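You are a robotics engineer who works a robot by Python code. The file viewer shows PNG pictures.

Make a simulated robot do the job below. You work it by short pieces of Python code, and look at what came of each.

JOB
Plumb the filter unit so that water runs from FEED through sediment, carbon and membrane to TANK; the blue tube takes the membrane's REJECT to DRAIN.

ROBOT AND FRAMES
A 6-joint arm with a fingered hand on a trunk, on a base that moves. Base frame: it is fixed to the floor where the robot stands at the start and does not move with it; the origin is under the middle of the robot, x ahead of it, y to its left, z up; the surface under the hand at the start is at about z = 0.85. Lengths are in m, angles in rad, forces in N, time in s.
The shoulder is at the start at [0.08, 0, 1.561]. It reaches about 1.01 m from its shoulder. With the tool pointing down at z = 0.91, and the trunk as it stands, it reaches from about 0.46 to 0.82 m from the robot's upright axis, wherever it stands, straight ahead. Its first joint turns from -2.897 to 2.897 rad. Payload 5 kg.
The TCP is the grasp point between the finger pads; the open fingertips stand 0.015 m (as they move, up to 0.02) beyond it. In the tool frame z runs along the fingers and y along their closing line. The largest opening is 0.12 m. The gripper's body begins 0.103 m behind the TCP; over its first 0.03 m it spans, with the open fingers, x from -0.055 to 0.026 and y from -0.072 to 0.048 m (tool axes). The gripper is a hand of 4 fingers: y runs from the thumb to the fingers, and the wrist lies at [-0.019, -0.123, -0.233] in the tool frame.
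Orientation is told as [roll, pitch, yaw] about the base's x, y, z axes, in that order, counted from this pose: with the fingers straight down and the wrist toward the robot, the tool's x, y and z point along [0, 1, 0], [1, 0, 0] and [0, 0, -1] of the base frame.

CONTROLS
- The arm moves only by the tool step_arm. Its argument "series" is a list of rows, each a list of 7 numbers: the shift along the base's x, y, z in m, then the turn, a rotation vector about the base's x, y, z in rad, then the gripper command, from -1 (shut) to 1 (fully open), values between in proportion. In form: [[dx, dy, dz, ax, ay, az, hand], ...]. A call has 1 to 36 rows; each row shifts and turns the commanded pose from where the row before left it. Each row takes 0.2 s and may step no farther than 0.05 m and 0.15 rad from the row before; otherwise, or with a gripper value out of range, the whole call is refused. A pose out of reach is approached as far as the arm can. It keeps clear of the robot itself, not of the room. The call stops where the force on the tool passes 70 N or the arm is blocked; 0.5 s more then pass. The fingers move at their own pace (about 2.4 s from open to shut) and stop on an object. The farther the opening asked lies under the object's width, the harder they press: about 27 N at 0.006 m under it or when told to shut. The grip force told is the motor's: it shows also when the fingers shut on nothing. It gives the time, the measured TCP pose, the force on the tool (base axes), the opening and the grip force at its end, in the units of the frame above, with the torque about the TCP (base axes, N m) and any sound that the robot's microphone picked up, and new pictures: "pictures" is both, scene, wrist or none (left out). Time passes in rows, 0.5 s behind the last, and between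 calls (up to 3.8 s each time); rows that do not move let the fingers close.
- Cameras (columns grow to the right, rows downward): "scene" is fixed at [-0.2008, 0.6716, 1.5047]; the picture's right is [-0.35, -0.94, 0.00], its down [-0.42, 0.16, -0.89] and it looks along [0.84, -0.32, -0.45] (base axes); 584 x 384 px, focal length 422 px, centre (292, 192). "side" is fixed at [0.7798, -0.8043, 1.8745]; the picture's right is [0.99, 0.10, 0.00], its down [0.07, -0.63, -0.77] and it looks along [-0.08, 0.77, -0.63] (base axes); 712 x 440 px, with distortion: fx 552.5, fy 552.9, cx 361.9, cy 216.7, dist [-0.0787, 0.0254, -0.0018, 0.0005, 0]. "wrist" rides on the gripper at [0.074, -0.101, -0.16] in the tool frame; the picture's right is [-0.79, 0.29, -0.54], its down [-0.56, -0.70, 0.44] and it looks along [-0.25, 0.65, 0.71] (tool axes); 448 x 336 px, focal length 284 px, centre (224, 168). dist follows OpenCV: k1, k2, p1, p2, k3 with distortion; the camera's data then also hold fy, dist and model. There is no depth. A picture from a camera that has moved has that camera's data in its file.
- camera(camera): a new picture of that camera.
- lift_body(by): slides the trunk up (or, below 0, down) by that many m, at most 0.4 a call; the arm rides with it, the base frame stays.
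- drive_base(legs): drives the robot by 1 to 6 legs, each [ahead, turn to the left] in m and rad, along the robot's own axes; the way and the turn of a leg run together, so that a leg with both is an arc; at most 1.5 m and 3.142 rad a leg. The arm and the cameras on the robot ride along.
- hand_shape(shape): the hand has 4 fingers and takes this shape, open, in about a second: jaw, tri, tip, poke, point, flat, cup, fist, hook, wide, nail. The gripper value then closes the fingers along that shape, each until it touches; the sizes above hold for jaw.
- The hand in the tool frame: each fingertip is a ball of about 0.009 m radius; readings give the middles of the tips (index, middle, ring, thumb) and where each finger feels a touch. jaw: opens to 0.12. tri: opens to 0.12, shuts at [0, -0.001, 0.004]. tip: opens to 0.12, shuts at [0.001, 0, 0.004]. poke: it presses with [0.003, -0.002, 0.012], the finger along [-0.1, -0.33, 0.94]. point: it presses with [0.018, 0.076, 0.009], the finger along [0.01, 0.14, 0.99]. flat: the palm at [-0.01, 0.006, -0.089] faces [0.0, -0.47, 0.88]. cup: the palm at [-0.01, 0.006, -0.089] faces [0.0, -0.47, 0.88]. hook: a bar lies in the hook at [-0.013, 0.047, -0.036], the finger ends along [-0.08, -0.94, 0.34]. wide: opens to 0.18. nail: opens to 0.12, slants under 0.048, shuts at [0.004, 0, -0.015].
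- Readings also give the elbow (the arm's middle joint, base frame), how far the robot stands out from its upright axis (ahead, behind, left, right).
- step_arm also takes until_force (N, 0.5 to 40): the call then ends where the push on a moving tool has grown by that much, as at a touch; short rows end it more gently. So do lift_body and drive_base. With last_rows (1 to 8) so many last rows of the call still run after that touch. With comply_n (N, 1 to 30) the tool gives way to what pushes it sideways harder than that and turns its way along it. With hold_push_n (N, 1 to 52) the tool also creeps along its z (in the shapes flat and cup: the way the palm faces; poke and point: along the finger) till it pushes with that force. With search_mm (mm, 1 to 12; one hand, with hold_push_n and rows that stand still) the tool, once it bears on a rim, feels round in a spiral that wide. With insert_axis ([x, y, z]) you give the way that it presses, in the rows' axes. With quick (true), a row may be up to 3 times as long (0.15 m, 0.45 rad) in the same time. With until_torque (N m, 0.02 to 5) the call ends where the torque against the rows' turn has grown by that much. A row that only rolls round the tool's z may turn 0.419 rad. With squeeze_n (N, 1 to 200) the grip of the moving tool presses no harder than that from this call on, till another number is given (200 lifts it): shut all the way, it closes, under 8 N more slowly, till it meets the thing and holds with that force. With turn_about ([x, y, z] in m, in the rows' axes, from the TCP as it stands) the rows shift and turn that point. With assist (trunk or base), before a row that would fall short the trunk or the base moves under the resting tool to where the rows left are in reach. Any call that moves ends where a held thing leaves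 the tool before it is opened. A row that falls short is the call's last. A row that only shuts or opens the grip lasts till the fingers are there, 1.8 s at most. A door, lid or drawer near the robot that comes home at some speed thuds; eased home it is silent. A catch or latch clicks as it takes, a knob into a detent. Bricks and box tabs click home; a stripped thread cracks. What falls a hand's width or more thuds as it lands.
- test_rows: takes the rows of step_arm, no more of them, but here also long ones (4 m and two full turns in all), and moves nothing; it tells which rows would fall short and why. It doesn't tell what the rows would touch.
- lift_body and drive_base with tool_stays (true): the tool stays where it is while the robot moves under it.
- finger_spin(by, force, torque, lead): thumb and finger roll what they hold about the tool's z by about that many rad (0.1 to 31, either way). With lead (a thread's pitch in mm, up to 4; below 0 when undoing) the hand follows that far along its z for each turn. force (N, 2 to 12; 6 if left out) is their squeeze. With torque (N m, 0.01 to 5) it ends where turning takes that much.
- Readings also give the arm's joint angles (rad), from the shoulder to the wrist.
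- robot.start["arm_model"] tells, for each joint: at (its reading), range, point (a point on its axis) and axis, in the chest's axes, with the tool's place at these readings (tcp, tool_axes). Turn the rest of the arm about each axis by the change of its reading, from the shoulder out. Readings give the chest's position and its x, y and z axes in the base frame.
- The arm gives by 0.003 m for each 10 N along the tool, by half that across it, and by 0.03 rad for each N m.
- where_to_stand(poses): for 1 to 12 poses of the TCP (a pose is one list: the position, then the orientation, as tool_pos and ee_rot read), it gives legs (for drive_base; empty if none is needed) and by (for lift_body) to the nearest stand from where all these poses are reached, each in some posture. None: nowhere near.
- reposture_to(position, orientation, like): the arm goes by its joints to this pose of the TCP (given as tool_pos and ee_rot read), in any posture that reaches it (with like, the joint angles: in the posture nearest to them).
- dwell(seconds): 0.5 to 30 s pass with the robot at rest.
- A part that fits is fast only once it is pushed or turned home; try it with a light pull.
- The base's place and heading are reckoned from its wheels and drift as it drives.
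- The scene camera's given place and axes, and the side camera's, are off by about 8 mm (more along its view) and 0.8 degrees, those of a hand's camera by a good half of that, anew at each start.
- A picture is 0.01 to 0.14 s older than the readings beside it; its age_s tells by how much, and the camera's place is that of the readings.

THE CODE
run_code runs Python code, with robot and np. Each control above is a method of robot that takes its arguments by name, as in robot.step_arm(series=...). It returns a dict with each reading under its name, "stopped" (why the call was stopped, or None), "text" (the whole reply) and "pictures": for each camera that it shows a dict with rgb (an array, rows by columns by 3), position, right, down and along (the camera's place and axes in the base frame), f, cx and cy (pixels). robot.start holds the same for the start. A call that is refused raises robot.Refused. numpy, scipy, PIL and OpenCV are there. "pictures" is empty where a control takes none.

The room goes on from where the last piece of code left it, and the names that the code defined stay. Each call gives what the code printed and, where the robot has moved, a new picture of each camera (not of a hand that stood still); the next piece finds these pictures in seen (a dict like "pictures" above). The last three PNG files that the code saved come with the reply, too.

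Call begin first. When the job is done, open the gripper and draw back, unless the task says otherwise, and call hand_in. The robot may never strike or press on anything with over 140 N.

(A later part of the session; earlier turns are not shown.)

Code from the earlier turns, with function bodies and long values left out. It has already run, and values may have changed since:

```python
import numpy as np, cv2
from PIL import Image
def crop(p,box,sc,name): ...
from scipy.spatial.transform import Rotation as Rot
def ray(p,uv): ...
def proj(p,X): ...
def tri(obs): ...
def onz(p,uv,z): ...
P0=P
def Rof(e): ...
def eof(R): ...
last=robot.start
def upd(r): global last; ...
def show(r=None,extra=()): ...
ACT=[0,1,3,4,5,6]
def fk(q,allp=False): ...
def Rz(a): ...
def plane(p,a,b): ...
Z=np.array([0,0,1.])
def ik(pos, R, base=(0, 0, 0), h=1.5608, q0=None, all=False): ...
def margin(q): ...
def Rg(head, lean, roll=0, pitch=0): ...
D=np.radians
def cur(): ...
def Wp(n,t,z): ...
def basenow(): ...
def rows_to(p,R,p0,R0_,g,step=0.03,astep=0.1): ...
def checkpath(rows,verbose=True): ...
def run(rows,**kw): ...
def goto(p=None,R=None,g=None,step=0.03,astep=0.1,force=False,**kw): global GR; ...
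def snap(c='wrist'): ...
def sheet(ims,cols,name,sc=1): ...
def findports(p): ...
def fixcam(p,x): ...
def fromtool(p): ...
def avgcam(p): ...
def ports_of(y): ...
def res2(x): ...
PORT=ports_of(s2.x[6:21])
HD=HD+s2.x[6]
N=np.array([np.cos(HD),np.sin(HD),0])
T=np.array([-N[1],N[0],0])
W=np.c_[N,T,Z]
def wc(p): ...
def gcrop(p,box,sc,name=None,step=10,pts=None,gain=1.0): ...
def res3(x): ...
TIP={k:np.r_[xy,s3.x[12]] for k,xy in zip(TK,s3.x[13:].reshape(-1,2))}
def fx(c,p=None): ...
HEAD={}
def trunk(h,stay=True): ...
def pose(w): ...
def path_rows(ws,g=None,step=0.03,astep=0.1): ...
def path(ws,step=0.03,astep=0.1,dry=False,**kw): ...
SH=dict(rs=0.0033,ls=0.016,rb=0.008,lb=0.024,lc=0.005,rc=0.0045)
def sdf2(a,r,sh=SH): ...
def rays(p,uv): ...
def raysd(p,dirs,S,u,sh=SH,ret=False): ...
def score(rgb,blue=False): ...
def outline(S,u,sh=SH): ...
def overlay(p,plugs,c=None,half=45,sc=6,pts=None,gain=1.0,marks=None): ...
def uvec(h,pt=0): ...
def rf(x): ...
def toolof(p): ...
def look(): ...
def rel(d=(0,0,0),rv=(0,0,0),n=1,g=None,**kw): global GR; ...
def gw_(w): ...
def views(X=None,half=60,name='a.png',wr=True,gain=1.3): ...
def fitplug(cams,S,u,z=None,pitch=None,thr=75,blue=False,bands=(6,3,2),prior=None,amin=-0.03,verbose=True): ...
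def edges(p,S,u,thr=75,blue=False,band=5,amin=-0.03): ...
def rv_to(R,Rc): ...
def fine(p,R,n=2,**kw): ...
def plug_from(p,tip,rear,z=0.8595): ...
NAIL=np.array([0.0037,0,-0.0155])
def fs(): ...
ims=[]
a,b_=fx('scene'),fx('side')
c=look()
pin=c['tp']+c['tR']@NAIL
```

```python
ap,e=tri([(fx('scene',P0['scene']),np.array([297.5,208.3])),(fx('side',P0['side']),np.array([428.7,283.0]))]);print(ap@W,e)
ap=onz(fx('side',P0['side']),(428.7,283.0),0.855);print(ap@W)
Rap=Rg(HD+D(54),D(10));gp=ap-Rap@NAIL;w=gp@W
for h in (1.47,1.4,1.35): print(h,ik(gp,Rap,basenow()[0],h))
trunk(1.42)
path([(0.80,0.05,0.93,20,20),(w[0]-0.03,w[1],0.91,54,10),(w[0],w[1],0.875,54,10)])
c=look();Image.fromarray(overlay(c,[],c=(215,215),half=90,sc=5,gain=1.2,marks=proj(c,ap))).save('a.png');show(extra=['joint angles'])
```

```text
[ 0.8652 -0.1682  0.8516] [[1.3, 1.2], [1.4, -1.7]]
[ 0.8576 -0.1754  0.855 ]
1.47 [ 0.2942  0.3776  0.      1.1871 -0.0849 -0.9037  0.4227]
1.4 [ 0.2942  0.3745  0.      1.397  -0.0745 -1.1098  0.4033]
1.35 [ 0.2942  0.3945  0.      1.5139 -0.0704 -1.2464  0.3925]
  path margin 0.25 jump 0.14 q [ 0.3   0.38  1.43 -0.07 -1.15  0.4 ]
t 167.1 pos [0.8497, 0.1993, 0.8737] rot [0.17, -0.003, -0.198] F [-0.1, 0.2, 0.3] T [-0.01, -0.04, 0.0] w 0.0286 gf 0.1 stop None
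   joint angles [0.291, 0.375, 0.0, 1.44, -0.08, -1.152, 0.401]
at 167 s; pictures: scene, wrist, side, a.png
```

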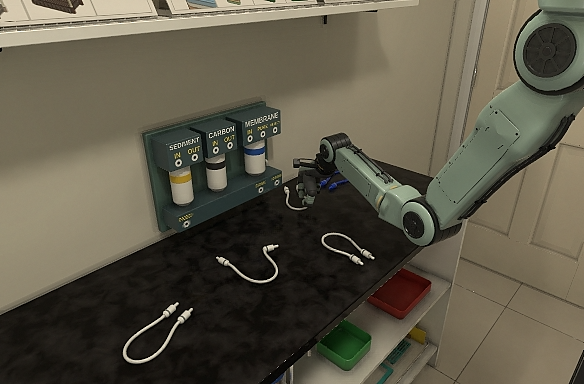

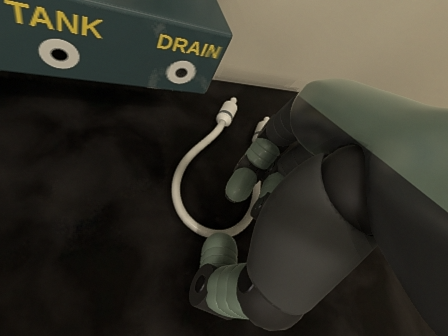

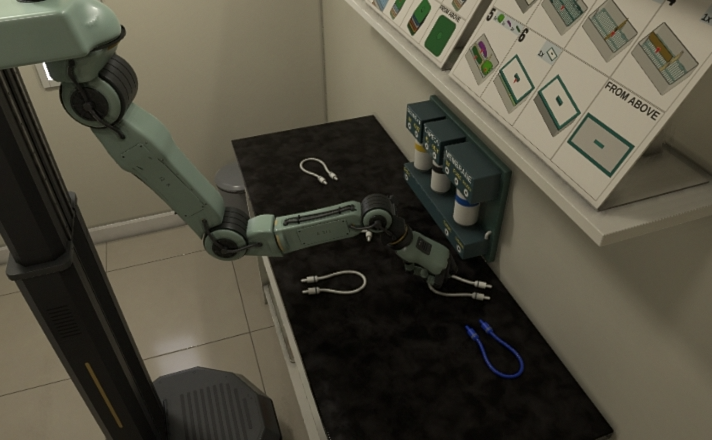

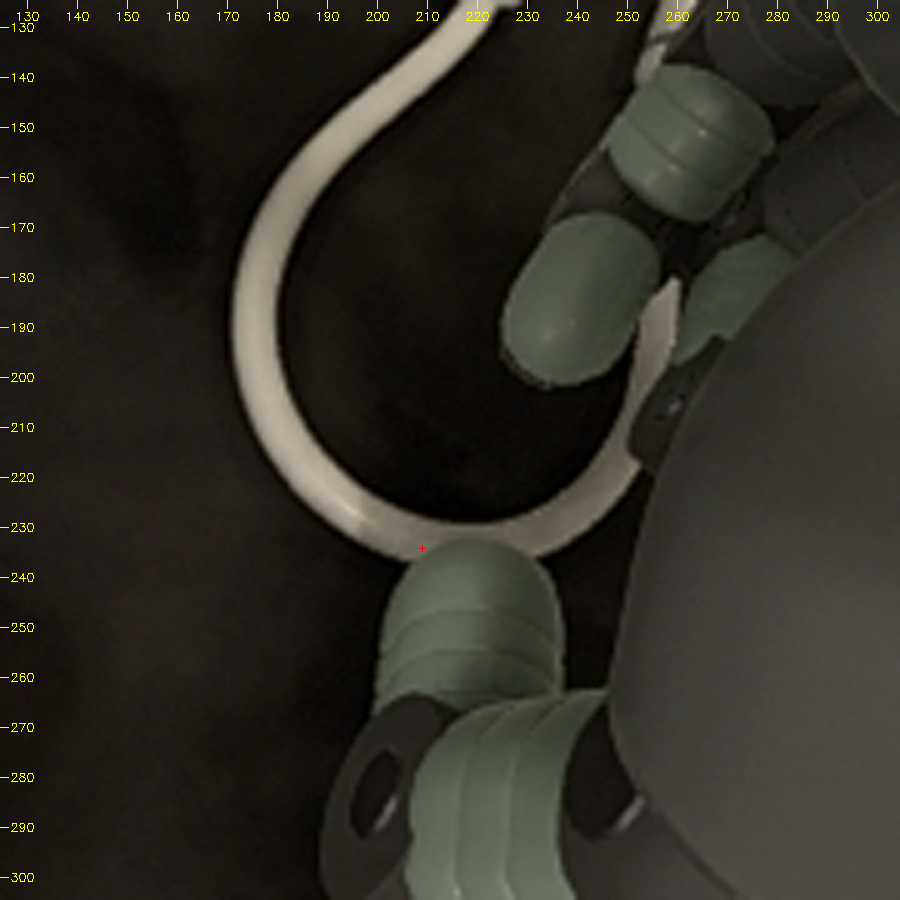

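```python
def touchdown(zfrom=0.853,n=14):
    p,R=cur()
    if p[2]>zfrom+0.002: rel([0,0,zfrom-p[2]],n=3,until_force=3)
    if not last['stopped']: rel([0,0,-0.001*n],n=n,until_force=2.5)
    print('  touch',last.get('touch'),'z',last['tool_pos'][2])
touchdown()
rel(n=4,g=-1,squeeze_n=8,hold_push_n=2);fs()
rel([0,0,0.008],n=3);fs()
if not last['stopped']:
    trunk(1.50)
    path([(0.78,-0.185,0.853,70,10),(0.68,-0.23,0.853,90,10),(0.62,-0.26,0.853,95,10)],step=0.015);fs()
```

```text
STOPPED stopped in row 14: the force on the tool changed by as much as was asked; the commanded pose now lies on the row's line, as far along as the tool got
  touch [None, None, None, [-0.0015, -0.0154, -0.006]] z 0.8444
   gf 8.1 w 0.0 idx [0.007, 0.0059, -0.0137] th [0.0042, -0.0131, -0.0167] touch [None, None, None, [-0.0013, -0.0061, -0.006]] F [-0.53, -0.05, 1.97]
   gf 3.8 w 0.0 idx [0.0059, 0.0062, -0.0137] th [0.0033, -0.013, -0.016] touch [None, None, None, None] F [-0.1, -0.3, 0.0]
  path margin 0.63 jump 0.10 q [ 0.86  0.14  1.49  0.62 -1.37 -0.94]
   gf 3.3 w 0.0 idx [0.0059, 0.0062, -0.0137] th [0.0033, -0.013, -0.016] touch [None, None, None, None] F [-0.3, 0.7, -0.3]
at 181 s; pictures: scene, wrist, side
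```

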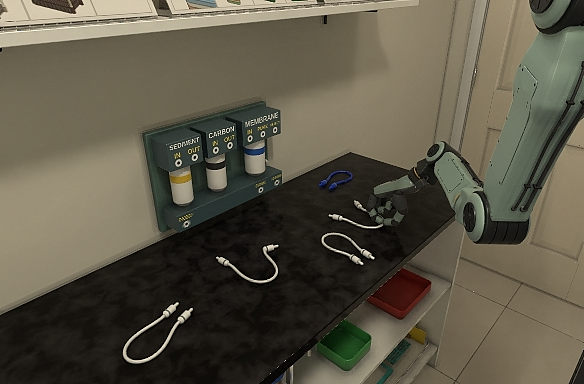

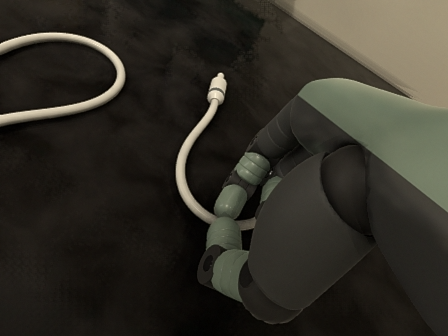

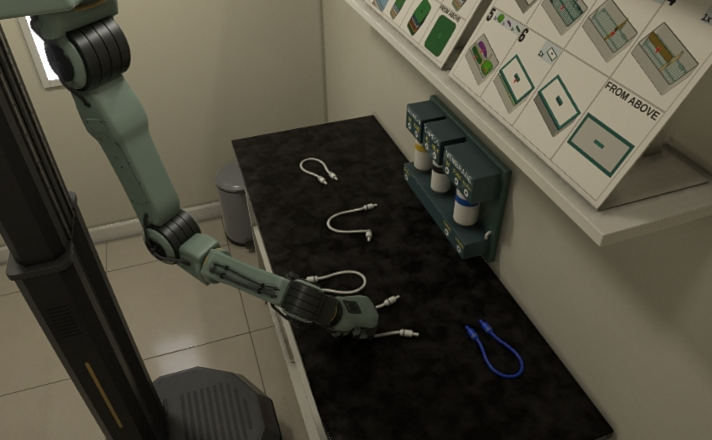

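```python
rel([0,0,-0.006],n=3,until_force=2);rel(n=2,g=gw_(0.027));rel([0,0,0.06],n=4)
hd=HEAD['b'];u=uvec(hd);S=TIP['bb']-0.014*u;print(S@W)
for ln in (15,20,25):
    Rgr=Rg(hd,D(ln));gp=S-0.0135*u-Rgr@NAIL
    print(ln,[(h,None if ik(gp,Rgr,basenow()[0],h) is None else np.round(ik(gp,Rgr,basenow()[0],h)[ACT],2).tolist()) for h in (1.35,1.3,1.25,1.2)])
```

```text
[ 0.8795 -0.3535  0.8602]
15 [(1.35, None), (1.3, None), (1.25, [0.7, 1.07, 0.55, 0.64, -1.34, -0.79]), (1.2, [0.7, 1.07, 0.69, 0.62, -1.46, -0.7])]
20 [(1.35, None), (1.3, None), (1.25, None), (1.2, [0.71, 1.15, 0.5, 0.69, -1.42, -0.74])]
25 [(1.35, None), (1.3, None), (1.25, None), (1.2, None)]
at 184 s; pictures: scene, wrist, side
```

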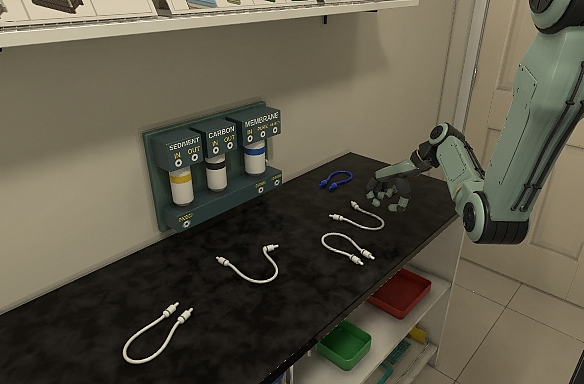

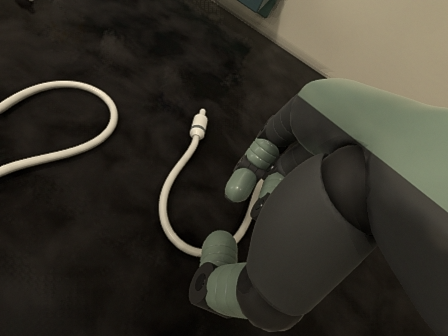

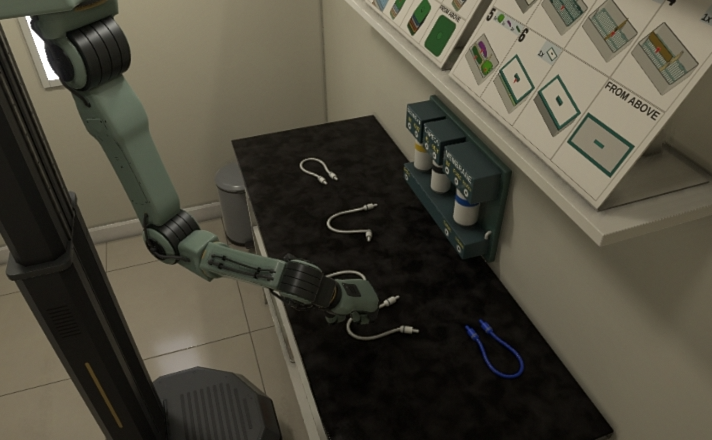

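```python
def canreach(p,R,hs):
    return [(h,None if ik(p,R,basenow()[0],h) is None else round(margin(ik(p,R,basenow()[0],h)),2)) for h in hs]
path([(0.74,-0.30,0.90,97,15)])
trunk(1.36)
path([(0.84,-0.37,0.89,97,12)])
print(canreach(*cur(),(1.3,1.25,1.2)))
trunk(1.21)
path([(0.875,-0.385,0.885,97,12)]);show(extra=['joint angles','elbow'])
c=look()
S,u,E=fitplug([c],S,u,z=0.8595,pitch=0,thr=20,blue=True,bands=(6,3,2))
Image.fromarray(overlay(c,[(S,u)],pts=E[0],half=50,sc=8,gain=1.5)).save('a.png')
```

```text
path margin 0.53 jump 0.14 q [ 0.77  0.5   1.08  0.66 -1.35 -0.88]
  path margin 0.39 jump 0.18 q [ 0.73  0.88  0.76  0.61 -1.35 -0.83]
[(1.3, np.float64(0.52)), (1.25, np.float64(0.43)), (1.2, np.float64(0.34))]
  path margin 0.42 jump 0.16 q [ 0.71  1.08  0.76  0.59 -1.51 -0.7 ]
t 193.6 pos [0.9537, 0.0185, 0.8855] rot [0.213, 0.004, 0.557] F [0.1, -0.4, 0.6] T [-0.07, -0.04, 0.02] w 0.0265 gf 0.0 stop None
   joint angles [0.712, 1.082, 0.0, 0.761, 0.593, -1.513, -0.696]
   elbow [0.5625, -0.011, 1.0569]
fit n [235] rms 0.43 S [ 0.8804 -0.3501  0.8596] head 96.5 pitch 0.0
at 194 s; pictures: scene, wrist, side, a.png
```

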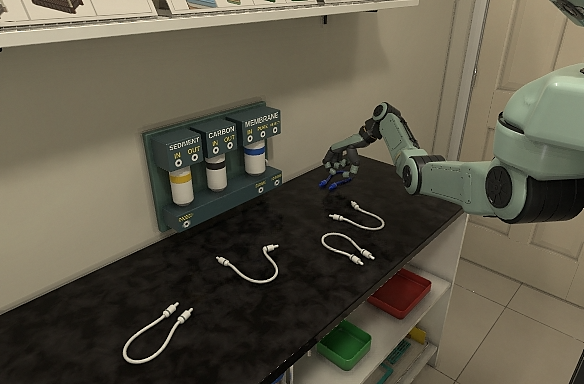

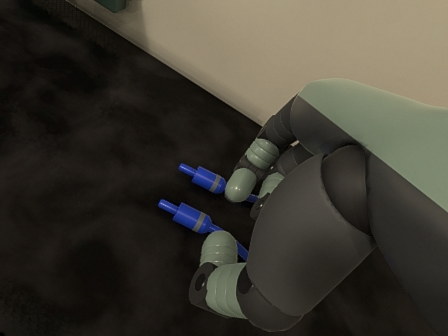

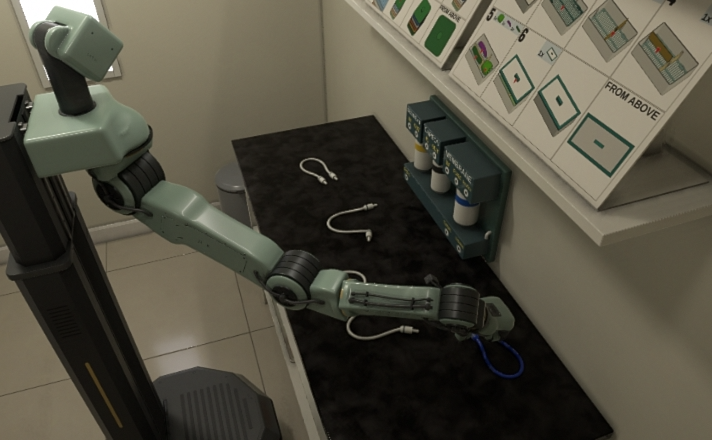

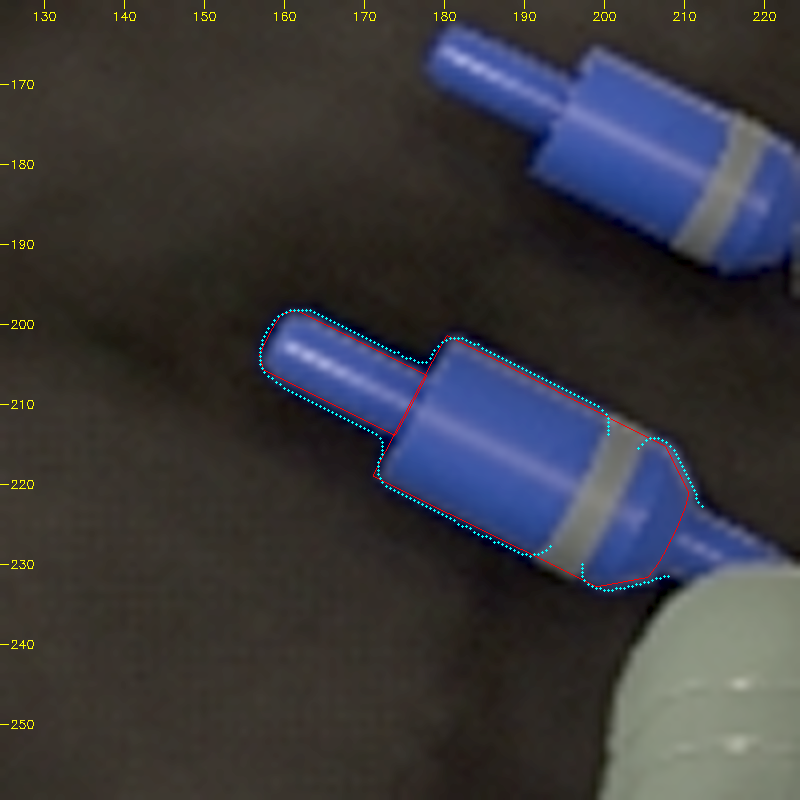

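```python
def nailgrasp(S,u,lean=20,back=0.016,op=0.024,roll=0):
    global Rgr,gp
    hd=np.arctan2(u[1],u[0]);Rgr=Rg(hd,D(lean),D(roll));gp=S-back*u-Rgr@(NAIL+[0,-0.001,0])
    goto(gp+[0,0,0.025],Rgr,g=gw_(op))
    fine(gp+[0,0,0.009],Rgr,n=3,until_force=3)
    if not last['stopped']:
        c=look();e=(gp+[0,0,0.009]-c['tp']);e[2]=0
        if np.linalg.norm(e)>0.0008: rel(e)
        rel([0,0,-0.013],n=13,until_force=2.5)
    c=look();print('err',(c['tp']-gp)@W,'touch',last.get('touch'));return c
def closeup():
    ims=[]
    rel(n=4,g=-1,squeeze_n=5,hold_push_n=3);fs();ims.append(look())
    rel([0,0,0.010],n=4);fs();ims.append(look())
    for sq in (14,40):
        if last['stopped']: break
        rel(n=5,squeeze_n=sq);fs()
    ims.append(look())
    sheet([overlay(x,[],c=(222,215),half=50,sc=5,gain=1.4) for x in ims],3,'b.png')
trunk(1.19)
c=nailgrasp(S,u);Image.fromarray(overlay(c,[(S,u)],c=(222,210),half=55,sc=7,gain=1.5)).save('a.png')
```

```text
STOPPED stopped in row 3: the force on the tool changed by as much as was asked; the commanded pose now lies on the row's line, as far along as the tool got
err [0.0005 0.0004 0.0105] touch [[-0.0032, 0.0412, -0.0194], None, None, None]
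at 197 s; pictures: scene, wrist, side, a.png
```

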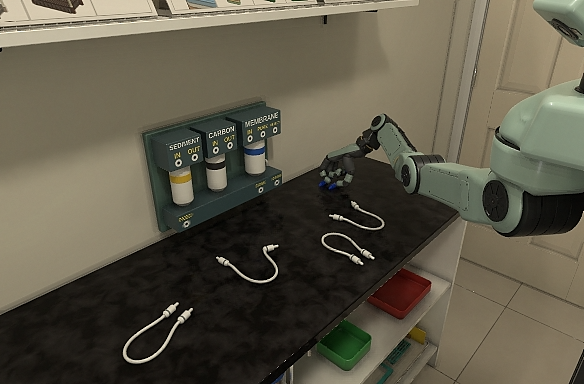

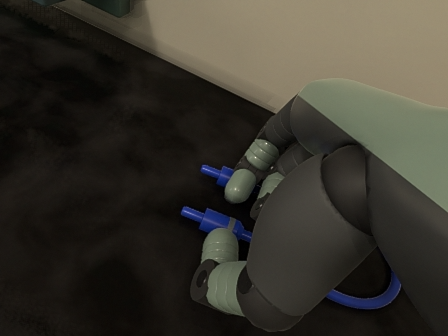

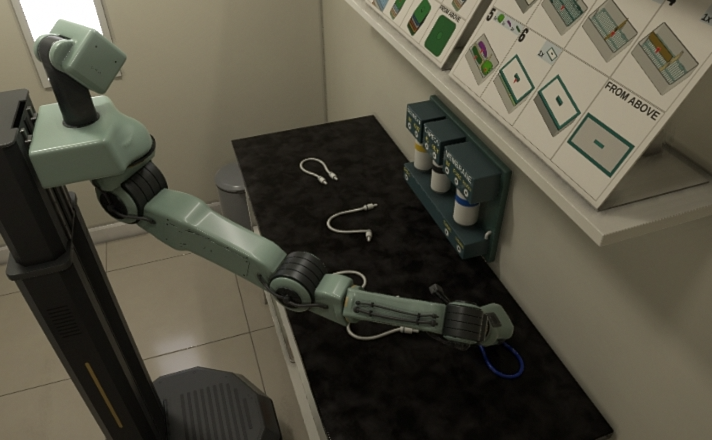

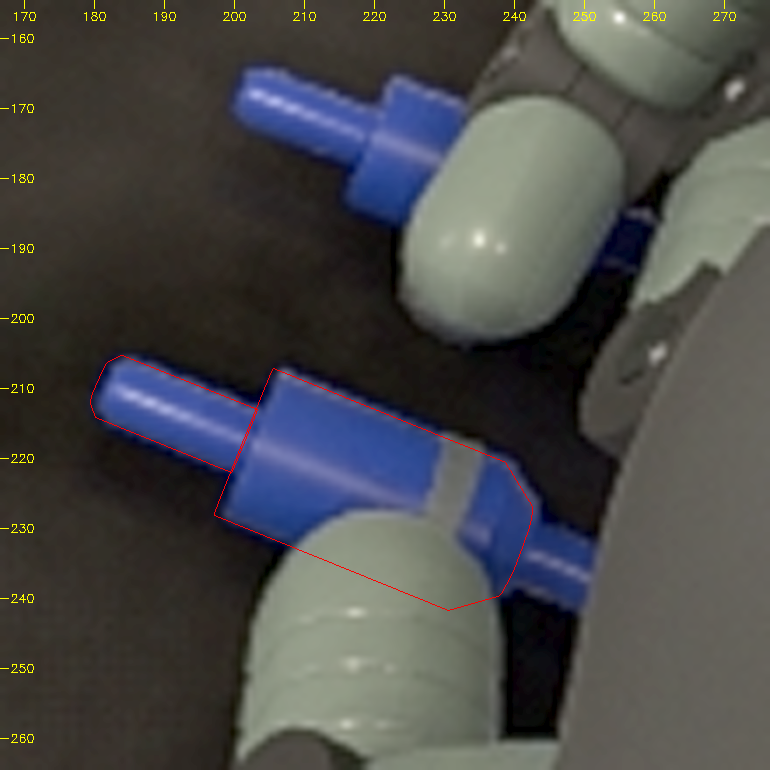

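```python
def spread(S,u,lean=20,by=0.025):
    hd=np.arctan2(u[1],u[0]);R=Rg(hd,D(lean));right=R[:,1]
    p,_=cur()
    if p[2]<0.89: rel([0,0,0.892-p[2]],n=3)
    rel(n=2,g=gw_(0.066));tip=np.array(last['fingertips'][0]);print('tip',tip)
    tg=S-0.014*u+0.0205*right;tg[2]=0.8645
    gp=tg-R@tip
    goto(gp+[0,0,0.022],R)
    fine(gp,R,n=6,until_force=3)
    if last['stopped']: print(last.get('touch'),(cur()[0]-gp)@W)
    rel(right*by,n=6,until_force=4)
    rel(-right*0.004);rel([0,0,0.03],n=3)
spread(S,u)
rel(n=1,g=gw_(0.026))
Rl=Rg(np.arctan2(u[1],u[0]),D(14));goto(S-0.03*u+[0,0,0.025],Rl)
c=look()
S,u,E=fitplug([c],S,u,z=0.8595,pitch=0,thr=28,blue=True,bands=(6,3,2))
Image.fromarray(overlay(c,[(S,u)],pts=E[0],half=70,sc=6,gain=1.5)).save('a.png')
```

```text
tip [0.0001 0.043  0.0002]
  err [ 0.0015 -0.0006 -0.0017] 0.008
fit n [224] rms 0.31 S [ 0.8809 -0.3513  0.8595] head 96.3 pitch 0.0
at 207 s; pictures: scene, wrist, side, a.png
```

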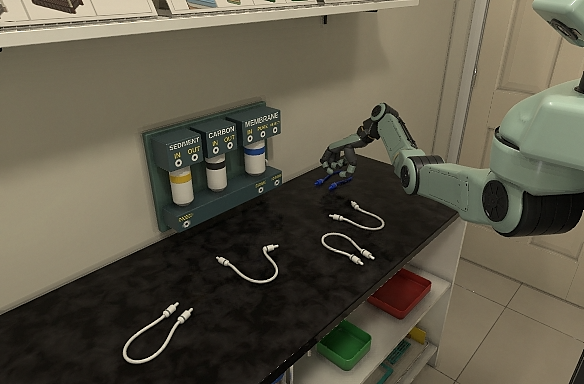

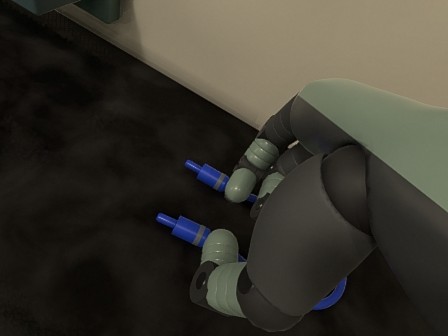

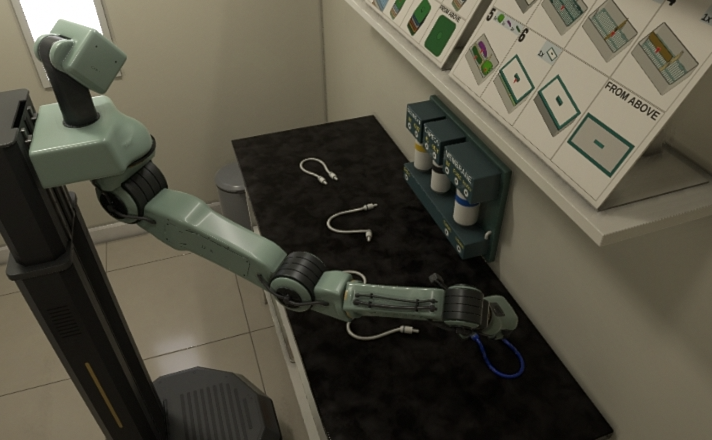

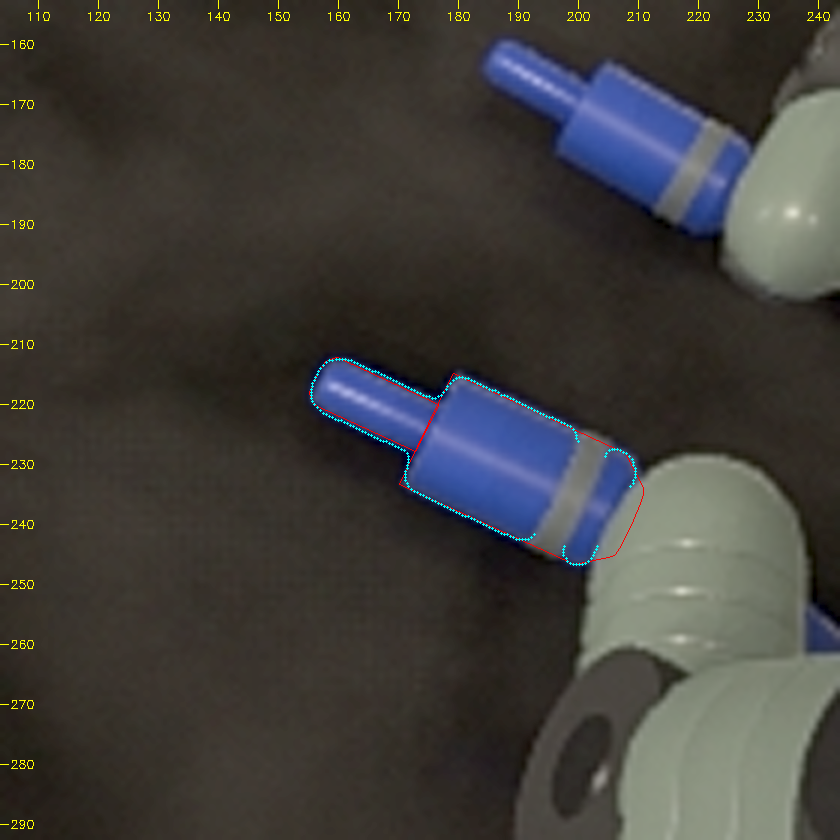

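```python
c=nailgrasp(S,u)
Image.fromarray(overlay(c,[(S,u)],c=(222,210),half=55,sc=7,gain=1.5)).save('a.png')
if (c['tp']-gp)[2]<0.003:
    closeup()
```

```text
STOPPED stopped in row 11: the force on the tool changed by as much as was asked; the commanded pose now lies on the row's line, as far along as the tool got
err [0.0003 0.0011 0.0007] touch [[-0.0025, 0.0154, -0.0074], None, None, None]
   gf 5.2 w 0.0098 idx [0.005, 0.0118, -0.0151] th [0.0031, -0.0174, -0.0174] touch [[0.0036, 0.0068, -0.0125], None, None, [0.0011, -0.0102, -0.0126]] F [-0.06, 0.05, 2.72]
   gf 3.6 w 0.0089 idx [0.005, 0.0118, -0.0151] th [0.0031, -0.0174, -0.0174] touch [[0.0037, 0.0047, -0.0138], None, None, [0.003, -0.0101, -0.0147]] F [-0.2, -0.4, -0.8]
   gf 6.4 w 0.0082 idx [0.0048, 0.0115, -0.014] th [0.0036, -0.0171, -0.0171] touch [[0.0055, 0.0055, -0.0145], None, None, [0.0022, -0.0096, -0.0146]] F [0.1, 0.04, -0.22]
   gf 12.0 w 0.0067 idx [0.0048, 0.0115, -0.014] th [0.0028, -0.0158, -0.0165] touch [[0.0051, 0.0051, -0.0144], None, None, [0.0034, -0.0092, -0.0155]] F [0.27, -0.15, -0.26]
at 217 s; pictures: scene, wrist, side, a.png, b.png
```

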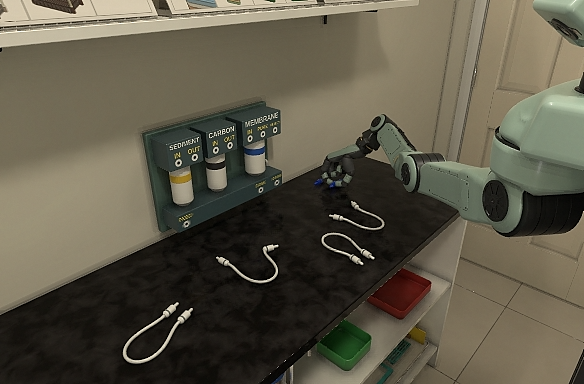

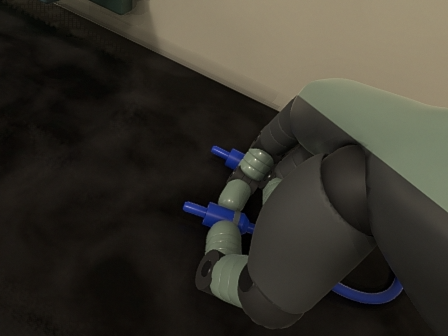

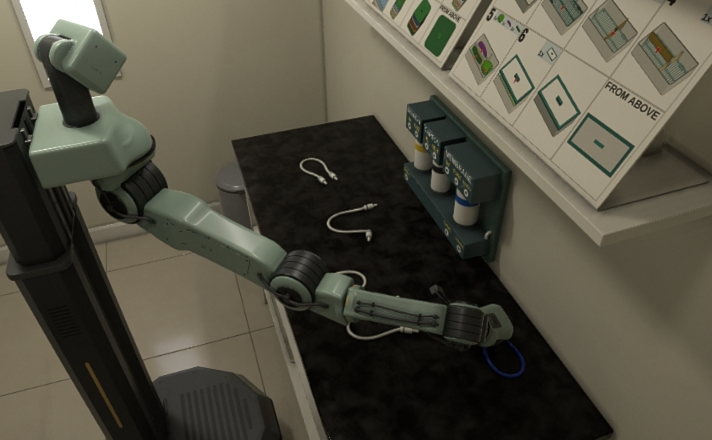

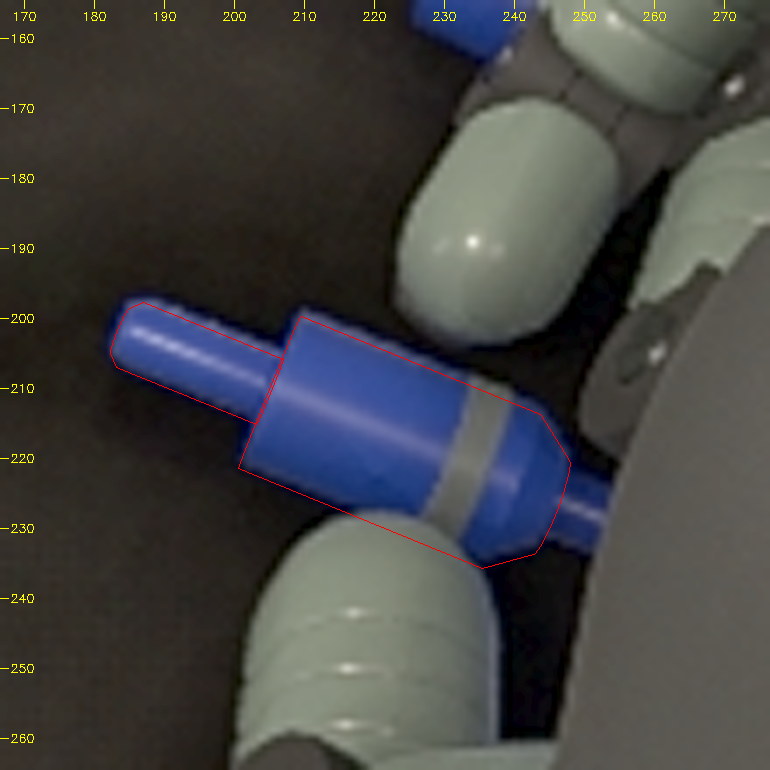

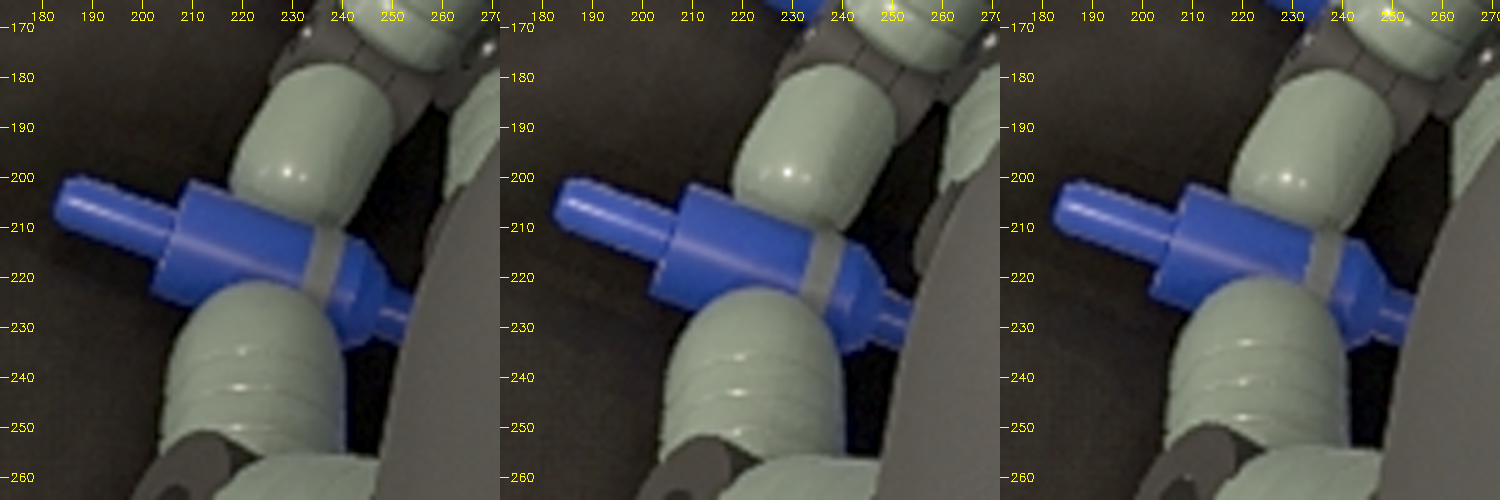

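```python
upd(robot.lift_body(by=0.10));fs()
if not last['stopped']:
    upd(robot.lift_body(by=0.12));fs()
if not last['stopped']:
    path([(0.86,-0.28,1.085,65,20)],step=0.012,astep=0.06)
    trunk(1.50)
    path([(0.85,-0.20,1.087,30,20),(0.86,-0.148,1.087,0,20)],step=0.012,astep=0.06);fs()
upd(robot.dwell(seconds=2))
c=look();Image.fromarray(overlay(c,[],c=(200,200),half=80,sc=5,gain=1.3)).save('b.png')
views(cur()[0]-[0.04,0.02,0.09],half=60)
```

```text
gf 12.5 w 0.0067 idx [0.0048, 0.0115, -0.014] th [0.0028, -0.0158, -0.0165] touch [[0.0047, 0.0053, -0.0137], None, None, [0.0032, -0.0097, -0.0147]] F [-0.6, 0.6, -0.6]
   gf 12.5 w 0.0067 idx [0.0048, 0.0115, -0.014] th [0.0028, -0.0158, -0.0165] touch [[0.0044, 0.0052, -0.0142], None, None, [0.0032, -0.0096, -0.0149]] F [0.2, 0.7, -0.4]
  path margin 0.41 jump 0.21 q [ 0.58  0.69  1.54  0.36 -1.59  0.11]
  path margin 0.32 jump 0.07 q [ 0.05  0.5   1.6  -0.63 -1.69  1.43]
   gf 12.4 w 0.006 idx [0.0056, 0.0104, -0.0146] th [0.0042, -0.0156, -0.0165] touch [[0.0053, 0.0051, -0.0136], None, None, [0.0031, -0.0088, -0.0139]] F [-0.6, 0.0, -0.2]
at 232 s; pictures: scene, wrist, side, b.png, a.png
```

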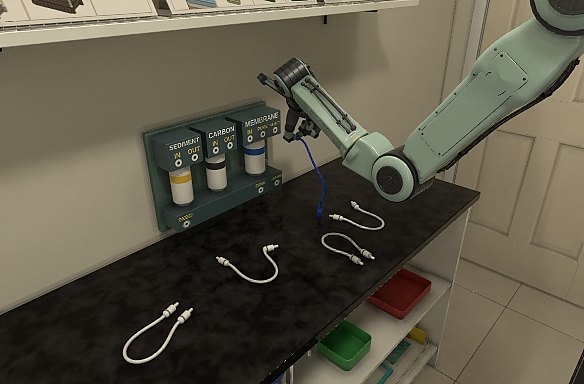

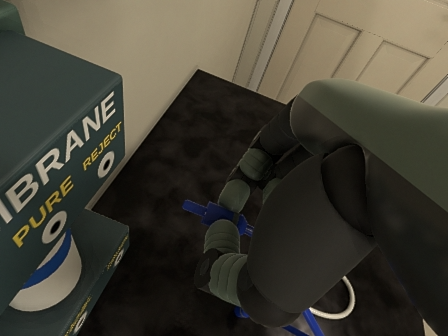

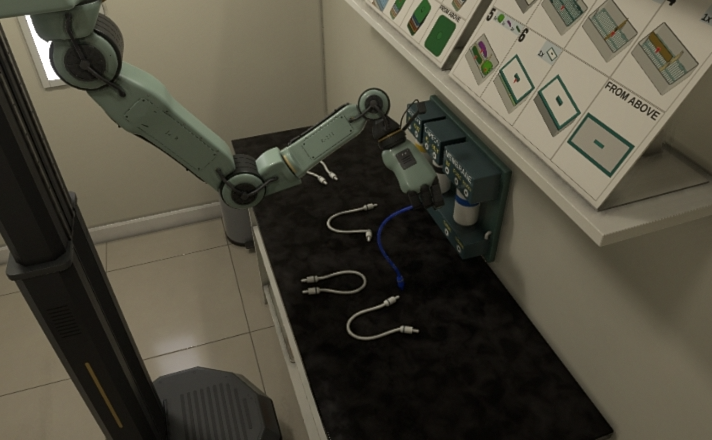

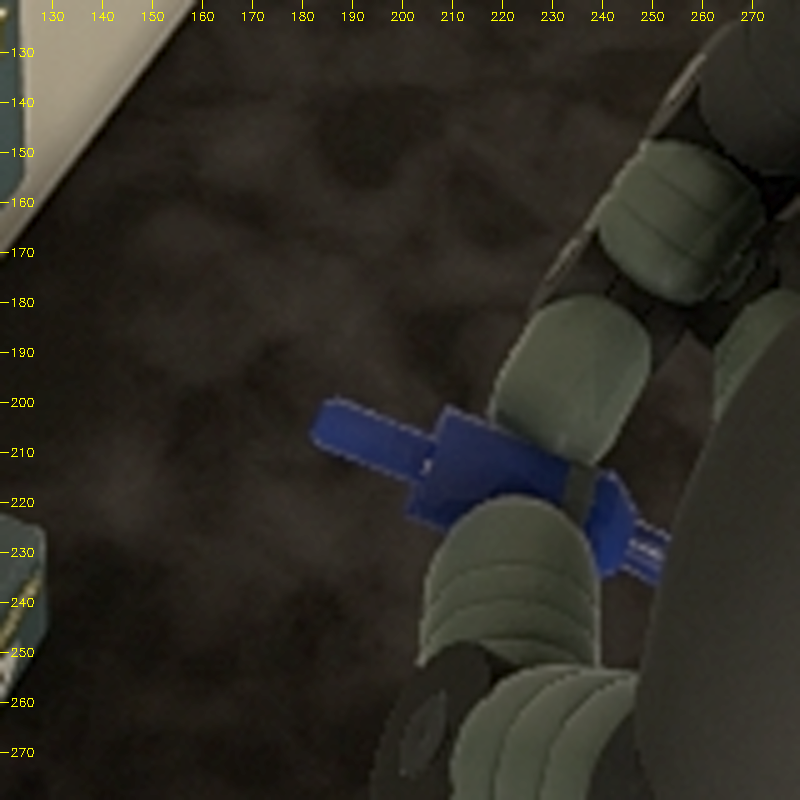

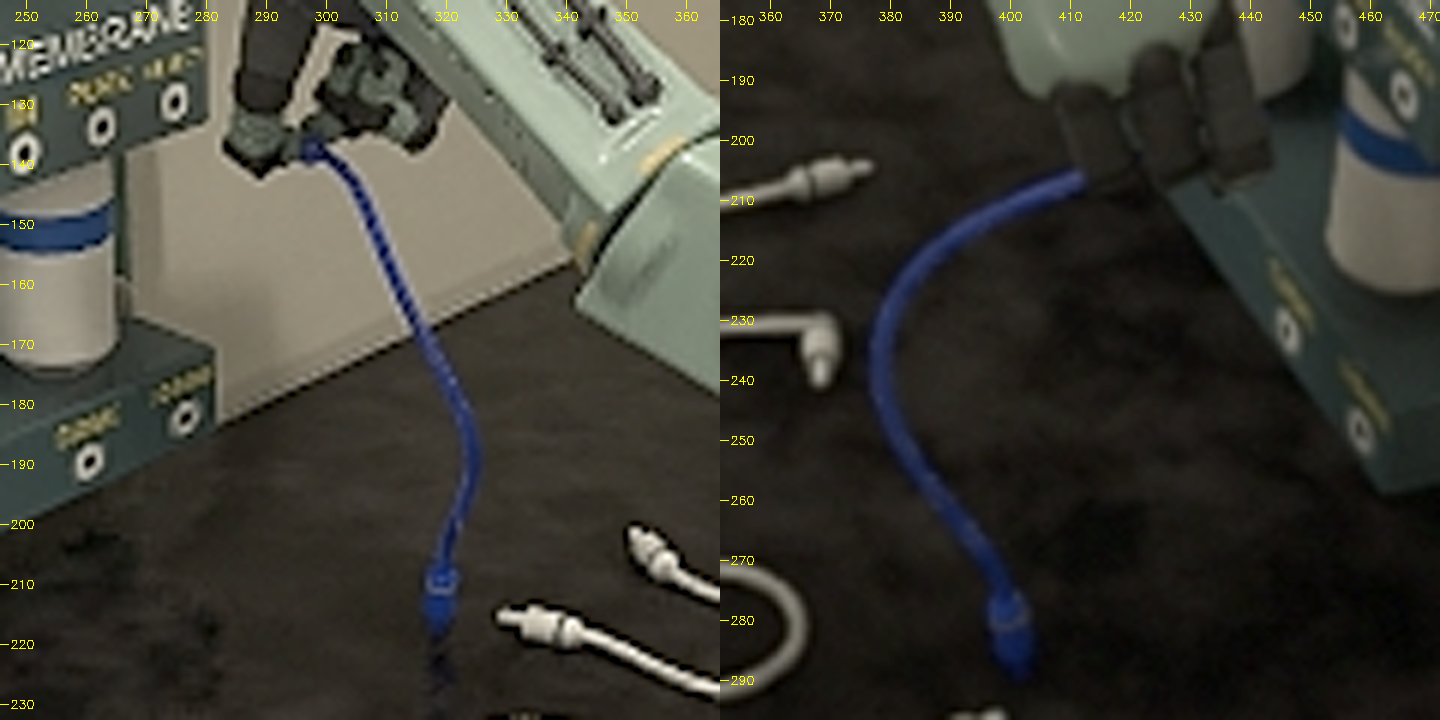

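```python
def toolcam(c):
    q=dict(c);R=c['tR'];q['position']=R.T@(c['position']-c['tp'])
    for k in('right','down','along'): q[k]=R.T@c[k]
    return q
def midtouch(n=3):
    m=[]
    for _ in range(n):
        r=upd(robot.dwell(seconds=0.5));t=r.get('touch')
        if t and t[0] and t[3]: m.append((np.array(t[0])+t[3])/2)
    return np.mean(m,0)
def inhand(c,mid,lean,back=0.016,thr=22,blue=False,sl=3.0,init=None,amin=-0.03):
    q=toolcam(c);u0=np.array([np.cos(D(lean)),0,np.sin(D(lean))]);S0=mid+back*u0
    if init is not None: S0,u0=init
    def pr(s,v):
        d=mid-s;d=d-(d@v)*v
        return list(d/0.0005)+[(np.arctan2(v[2],v[0])-D(lean))/D(sl)]
    S,u,E=fitplug([q],S0,u0,thr=thr,blue=blue,bands=(6,3,1.5),prior=pr,verbose=False,amin=amin)
    print('in hand S',S,'lean %.1f yaw %.1f back %.4f'%(np.degrees(np.arctan2(u[2],u[0])),np.degrees(np.arcsin(u[1])),(S-mid)@u),'n',len(E[0]))
    return S,u,overlay(q,[(S,u)],pts=E[0],half=40,sc=8,gain=1.5)
def portres(c,keys=None):
    out={}
    for ch,cf,d,ra in findports(c):
        ds={k:np.linalg.norm(proj(c,X)-cf) for k,X in PORT.items()};k=min(ds,key=ds.get)
        if ds[k]<6 and ra<0.55:
            o,dd=ray(c,cf);e=o+dd*((PORT[k]-o)@dd)-PORT[k];out[k]=e;print('  port',k,'seen off',np.round(e@W,4))
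    return out
mid=midtouch();c=look();print(mid)
Sh,uh,im=inhand(c,mid,20,blue=True);Sh2,uh2,im2=inhand(c,mid,20,blue=True,sl=30)
sheet([im,overlay(c,[],c=proj(c,PORT['REJ']),half=40,sc=8,marks=proj(c,[PORT['REJ'],PORT['PURE']]))],2,'a.png');portres(c)
```

```text
[ 0.0044 -0.0019 -0.0134]
in hand S [ 0.0167 -0.0023 -0.0084] lean 19.6 yaw 1.9 back 0.0132 n 193
in hand S [ 0.0167 -0.0023 -0.0084] lean 19.3 yaw 1.8 back 0.0132 n 192
  port REJ seen off [ 0.0009 -0.0003  0.0006]
  port PURE seen off [ 0.0009 -0.0001  0.0005]
  port TANK seen off [ 0.0009 -0.0003  0.0002]
at 234 s; pictures: scene, wrist, side, a.png
```

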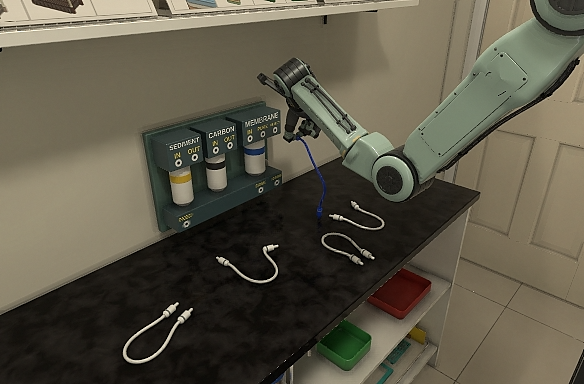

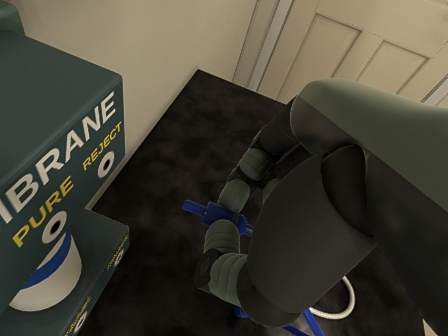

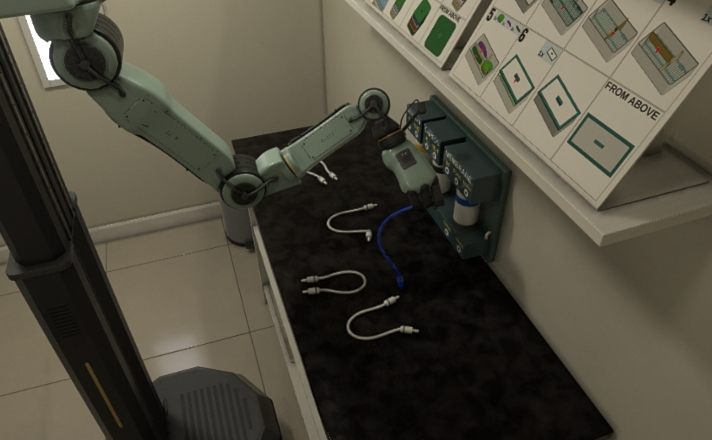

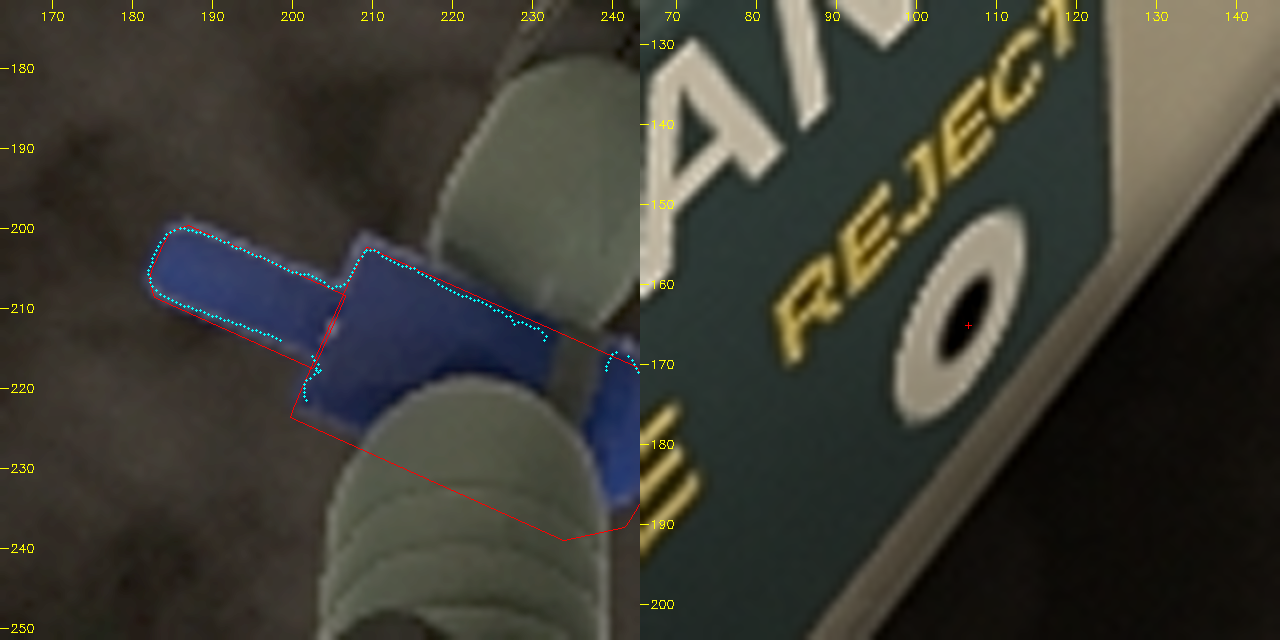

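```python
Sh,uh,im=inhand(c,mid,20,blue=True,thr=7)
Image.fromarray(im).save('b.png')
def Rins(uh,roll=0,pitch=0,yaw=0):
    y=np.array([0,1.,0]);y=y-(y@uh)*uh;y/=np.linalg.norm(y)
    A=np.c_[uh,y,np.cross(uh,y)];B=np.c_[N,-T,-Z]
    return Rz(D(yaw))@Rot.from_rotvec(T*D(pitch)).as_matrix()@Rot.from_rotvec(N*D(roll)).as_matrix()@B@A.T
def tipstate(c,port):
    tip=c['tp']+c['tR']@(Sh+SH['ls']*uh);v=c['tR']@uh
    e=(tip-PORT[port])@W
    print('  tip rel port (n,t,z) mm',np.round(e*1000,1),'head %.1f pitch %.1f'%(np.degrees(np.arctan2(v@T,v@N)),np.degrees(np.arcsin(v[2]))))
    return e
def lineup(port,gap,roll=0,off=(0,0,0),n=3):
    R=Rins(uh,roll);p=PORT[port]+Wp(*off)-gap*N-R@(Sh+SH['ls']*uh)
    fine(p,R,n=n);c=look();e=tipstate(c,port);return c
c=lineup('REJ',0.035);portres(c)
c=lineup('REJ',0.012);portres(c)
Image.fromarray(overlay(c,[],c=(185,200),half=50,sc=8,gain=1.4,marks=proj(c,[PORT['REJ'],PORT['REJ']-0.012*N]))).save('a.png')
```

```text
in hand S [ 0.0175 -0.0018 -0.0085] lean 20.9 yaw 0.5 back 0.0140 n 233
  tip rel port (n,t,z) mm [-34.4  -2.   -0.1] head -0.3 pitch -0.3
  port REJ seen off [ 0.0007 -0.0003  0.0004]
  port PURE seen off [ 0.0008 -0.0005  0.0004]
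  tip rel port (n,t,z) mm [-11.7  -0.6   0.8] head 0.2 pitch 0.1
at 236 s; pictures: scene, wrist, side, b.png, a.png
```

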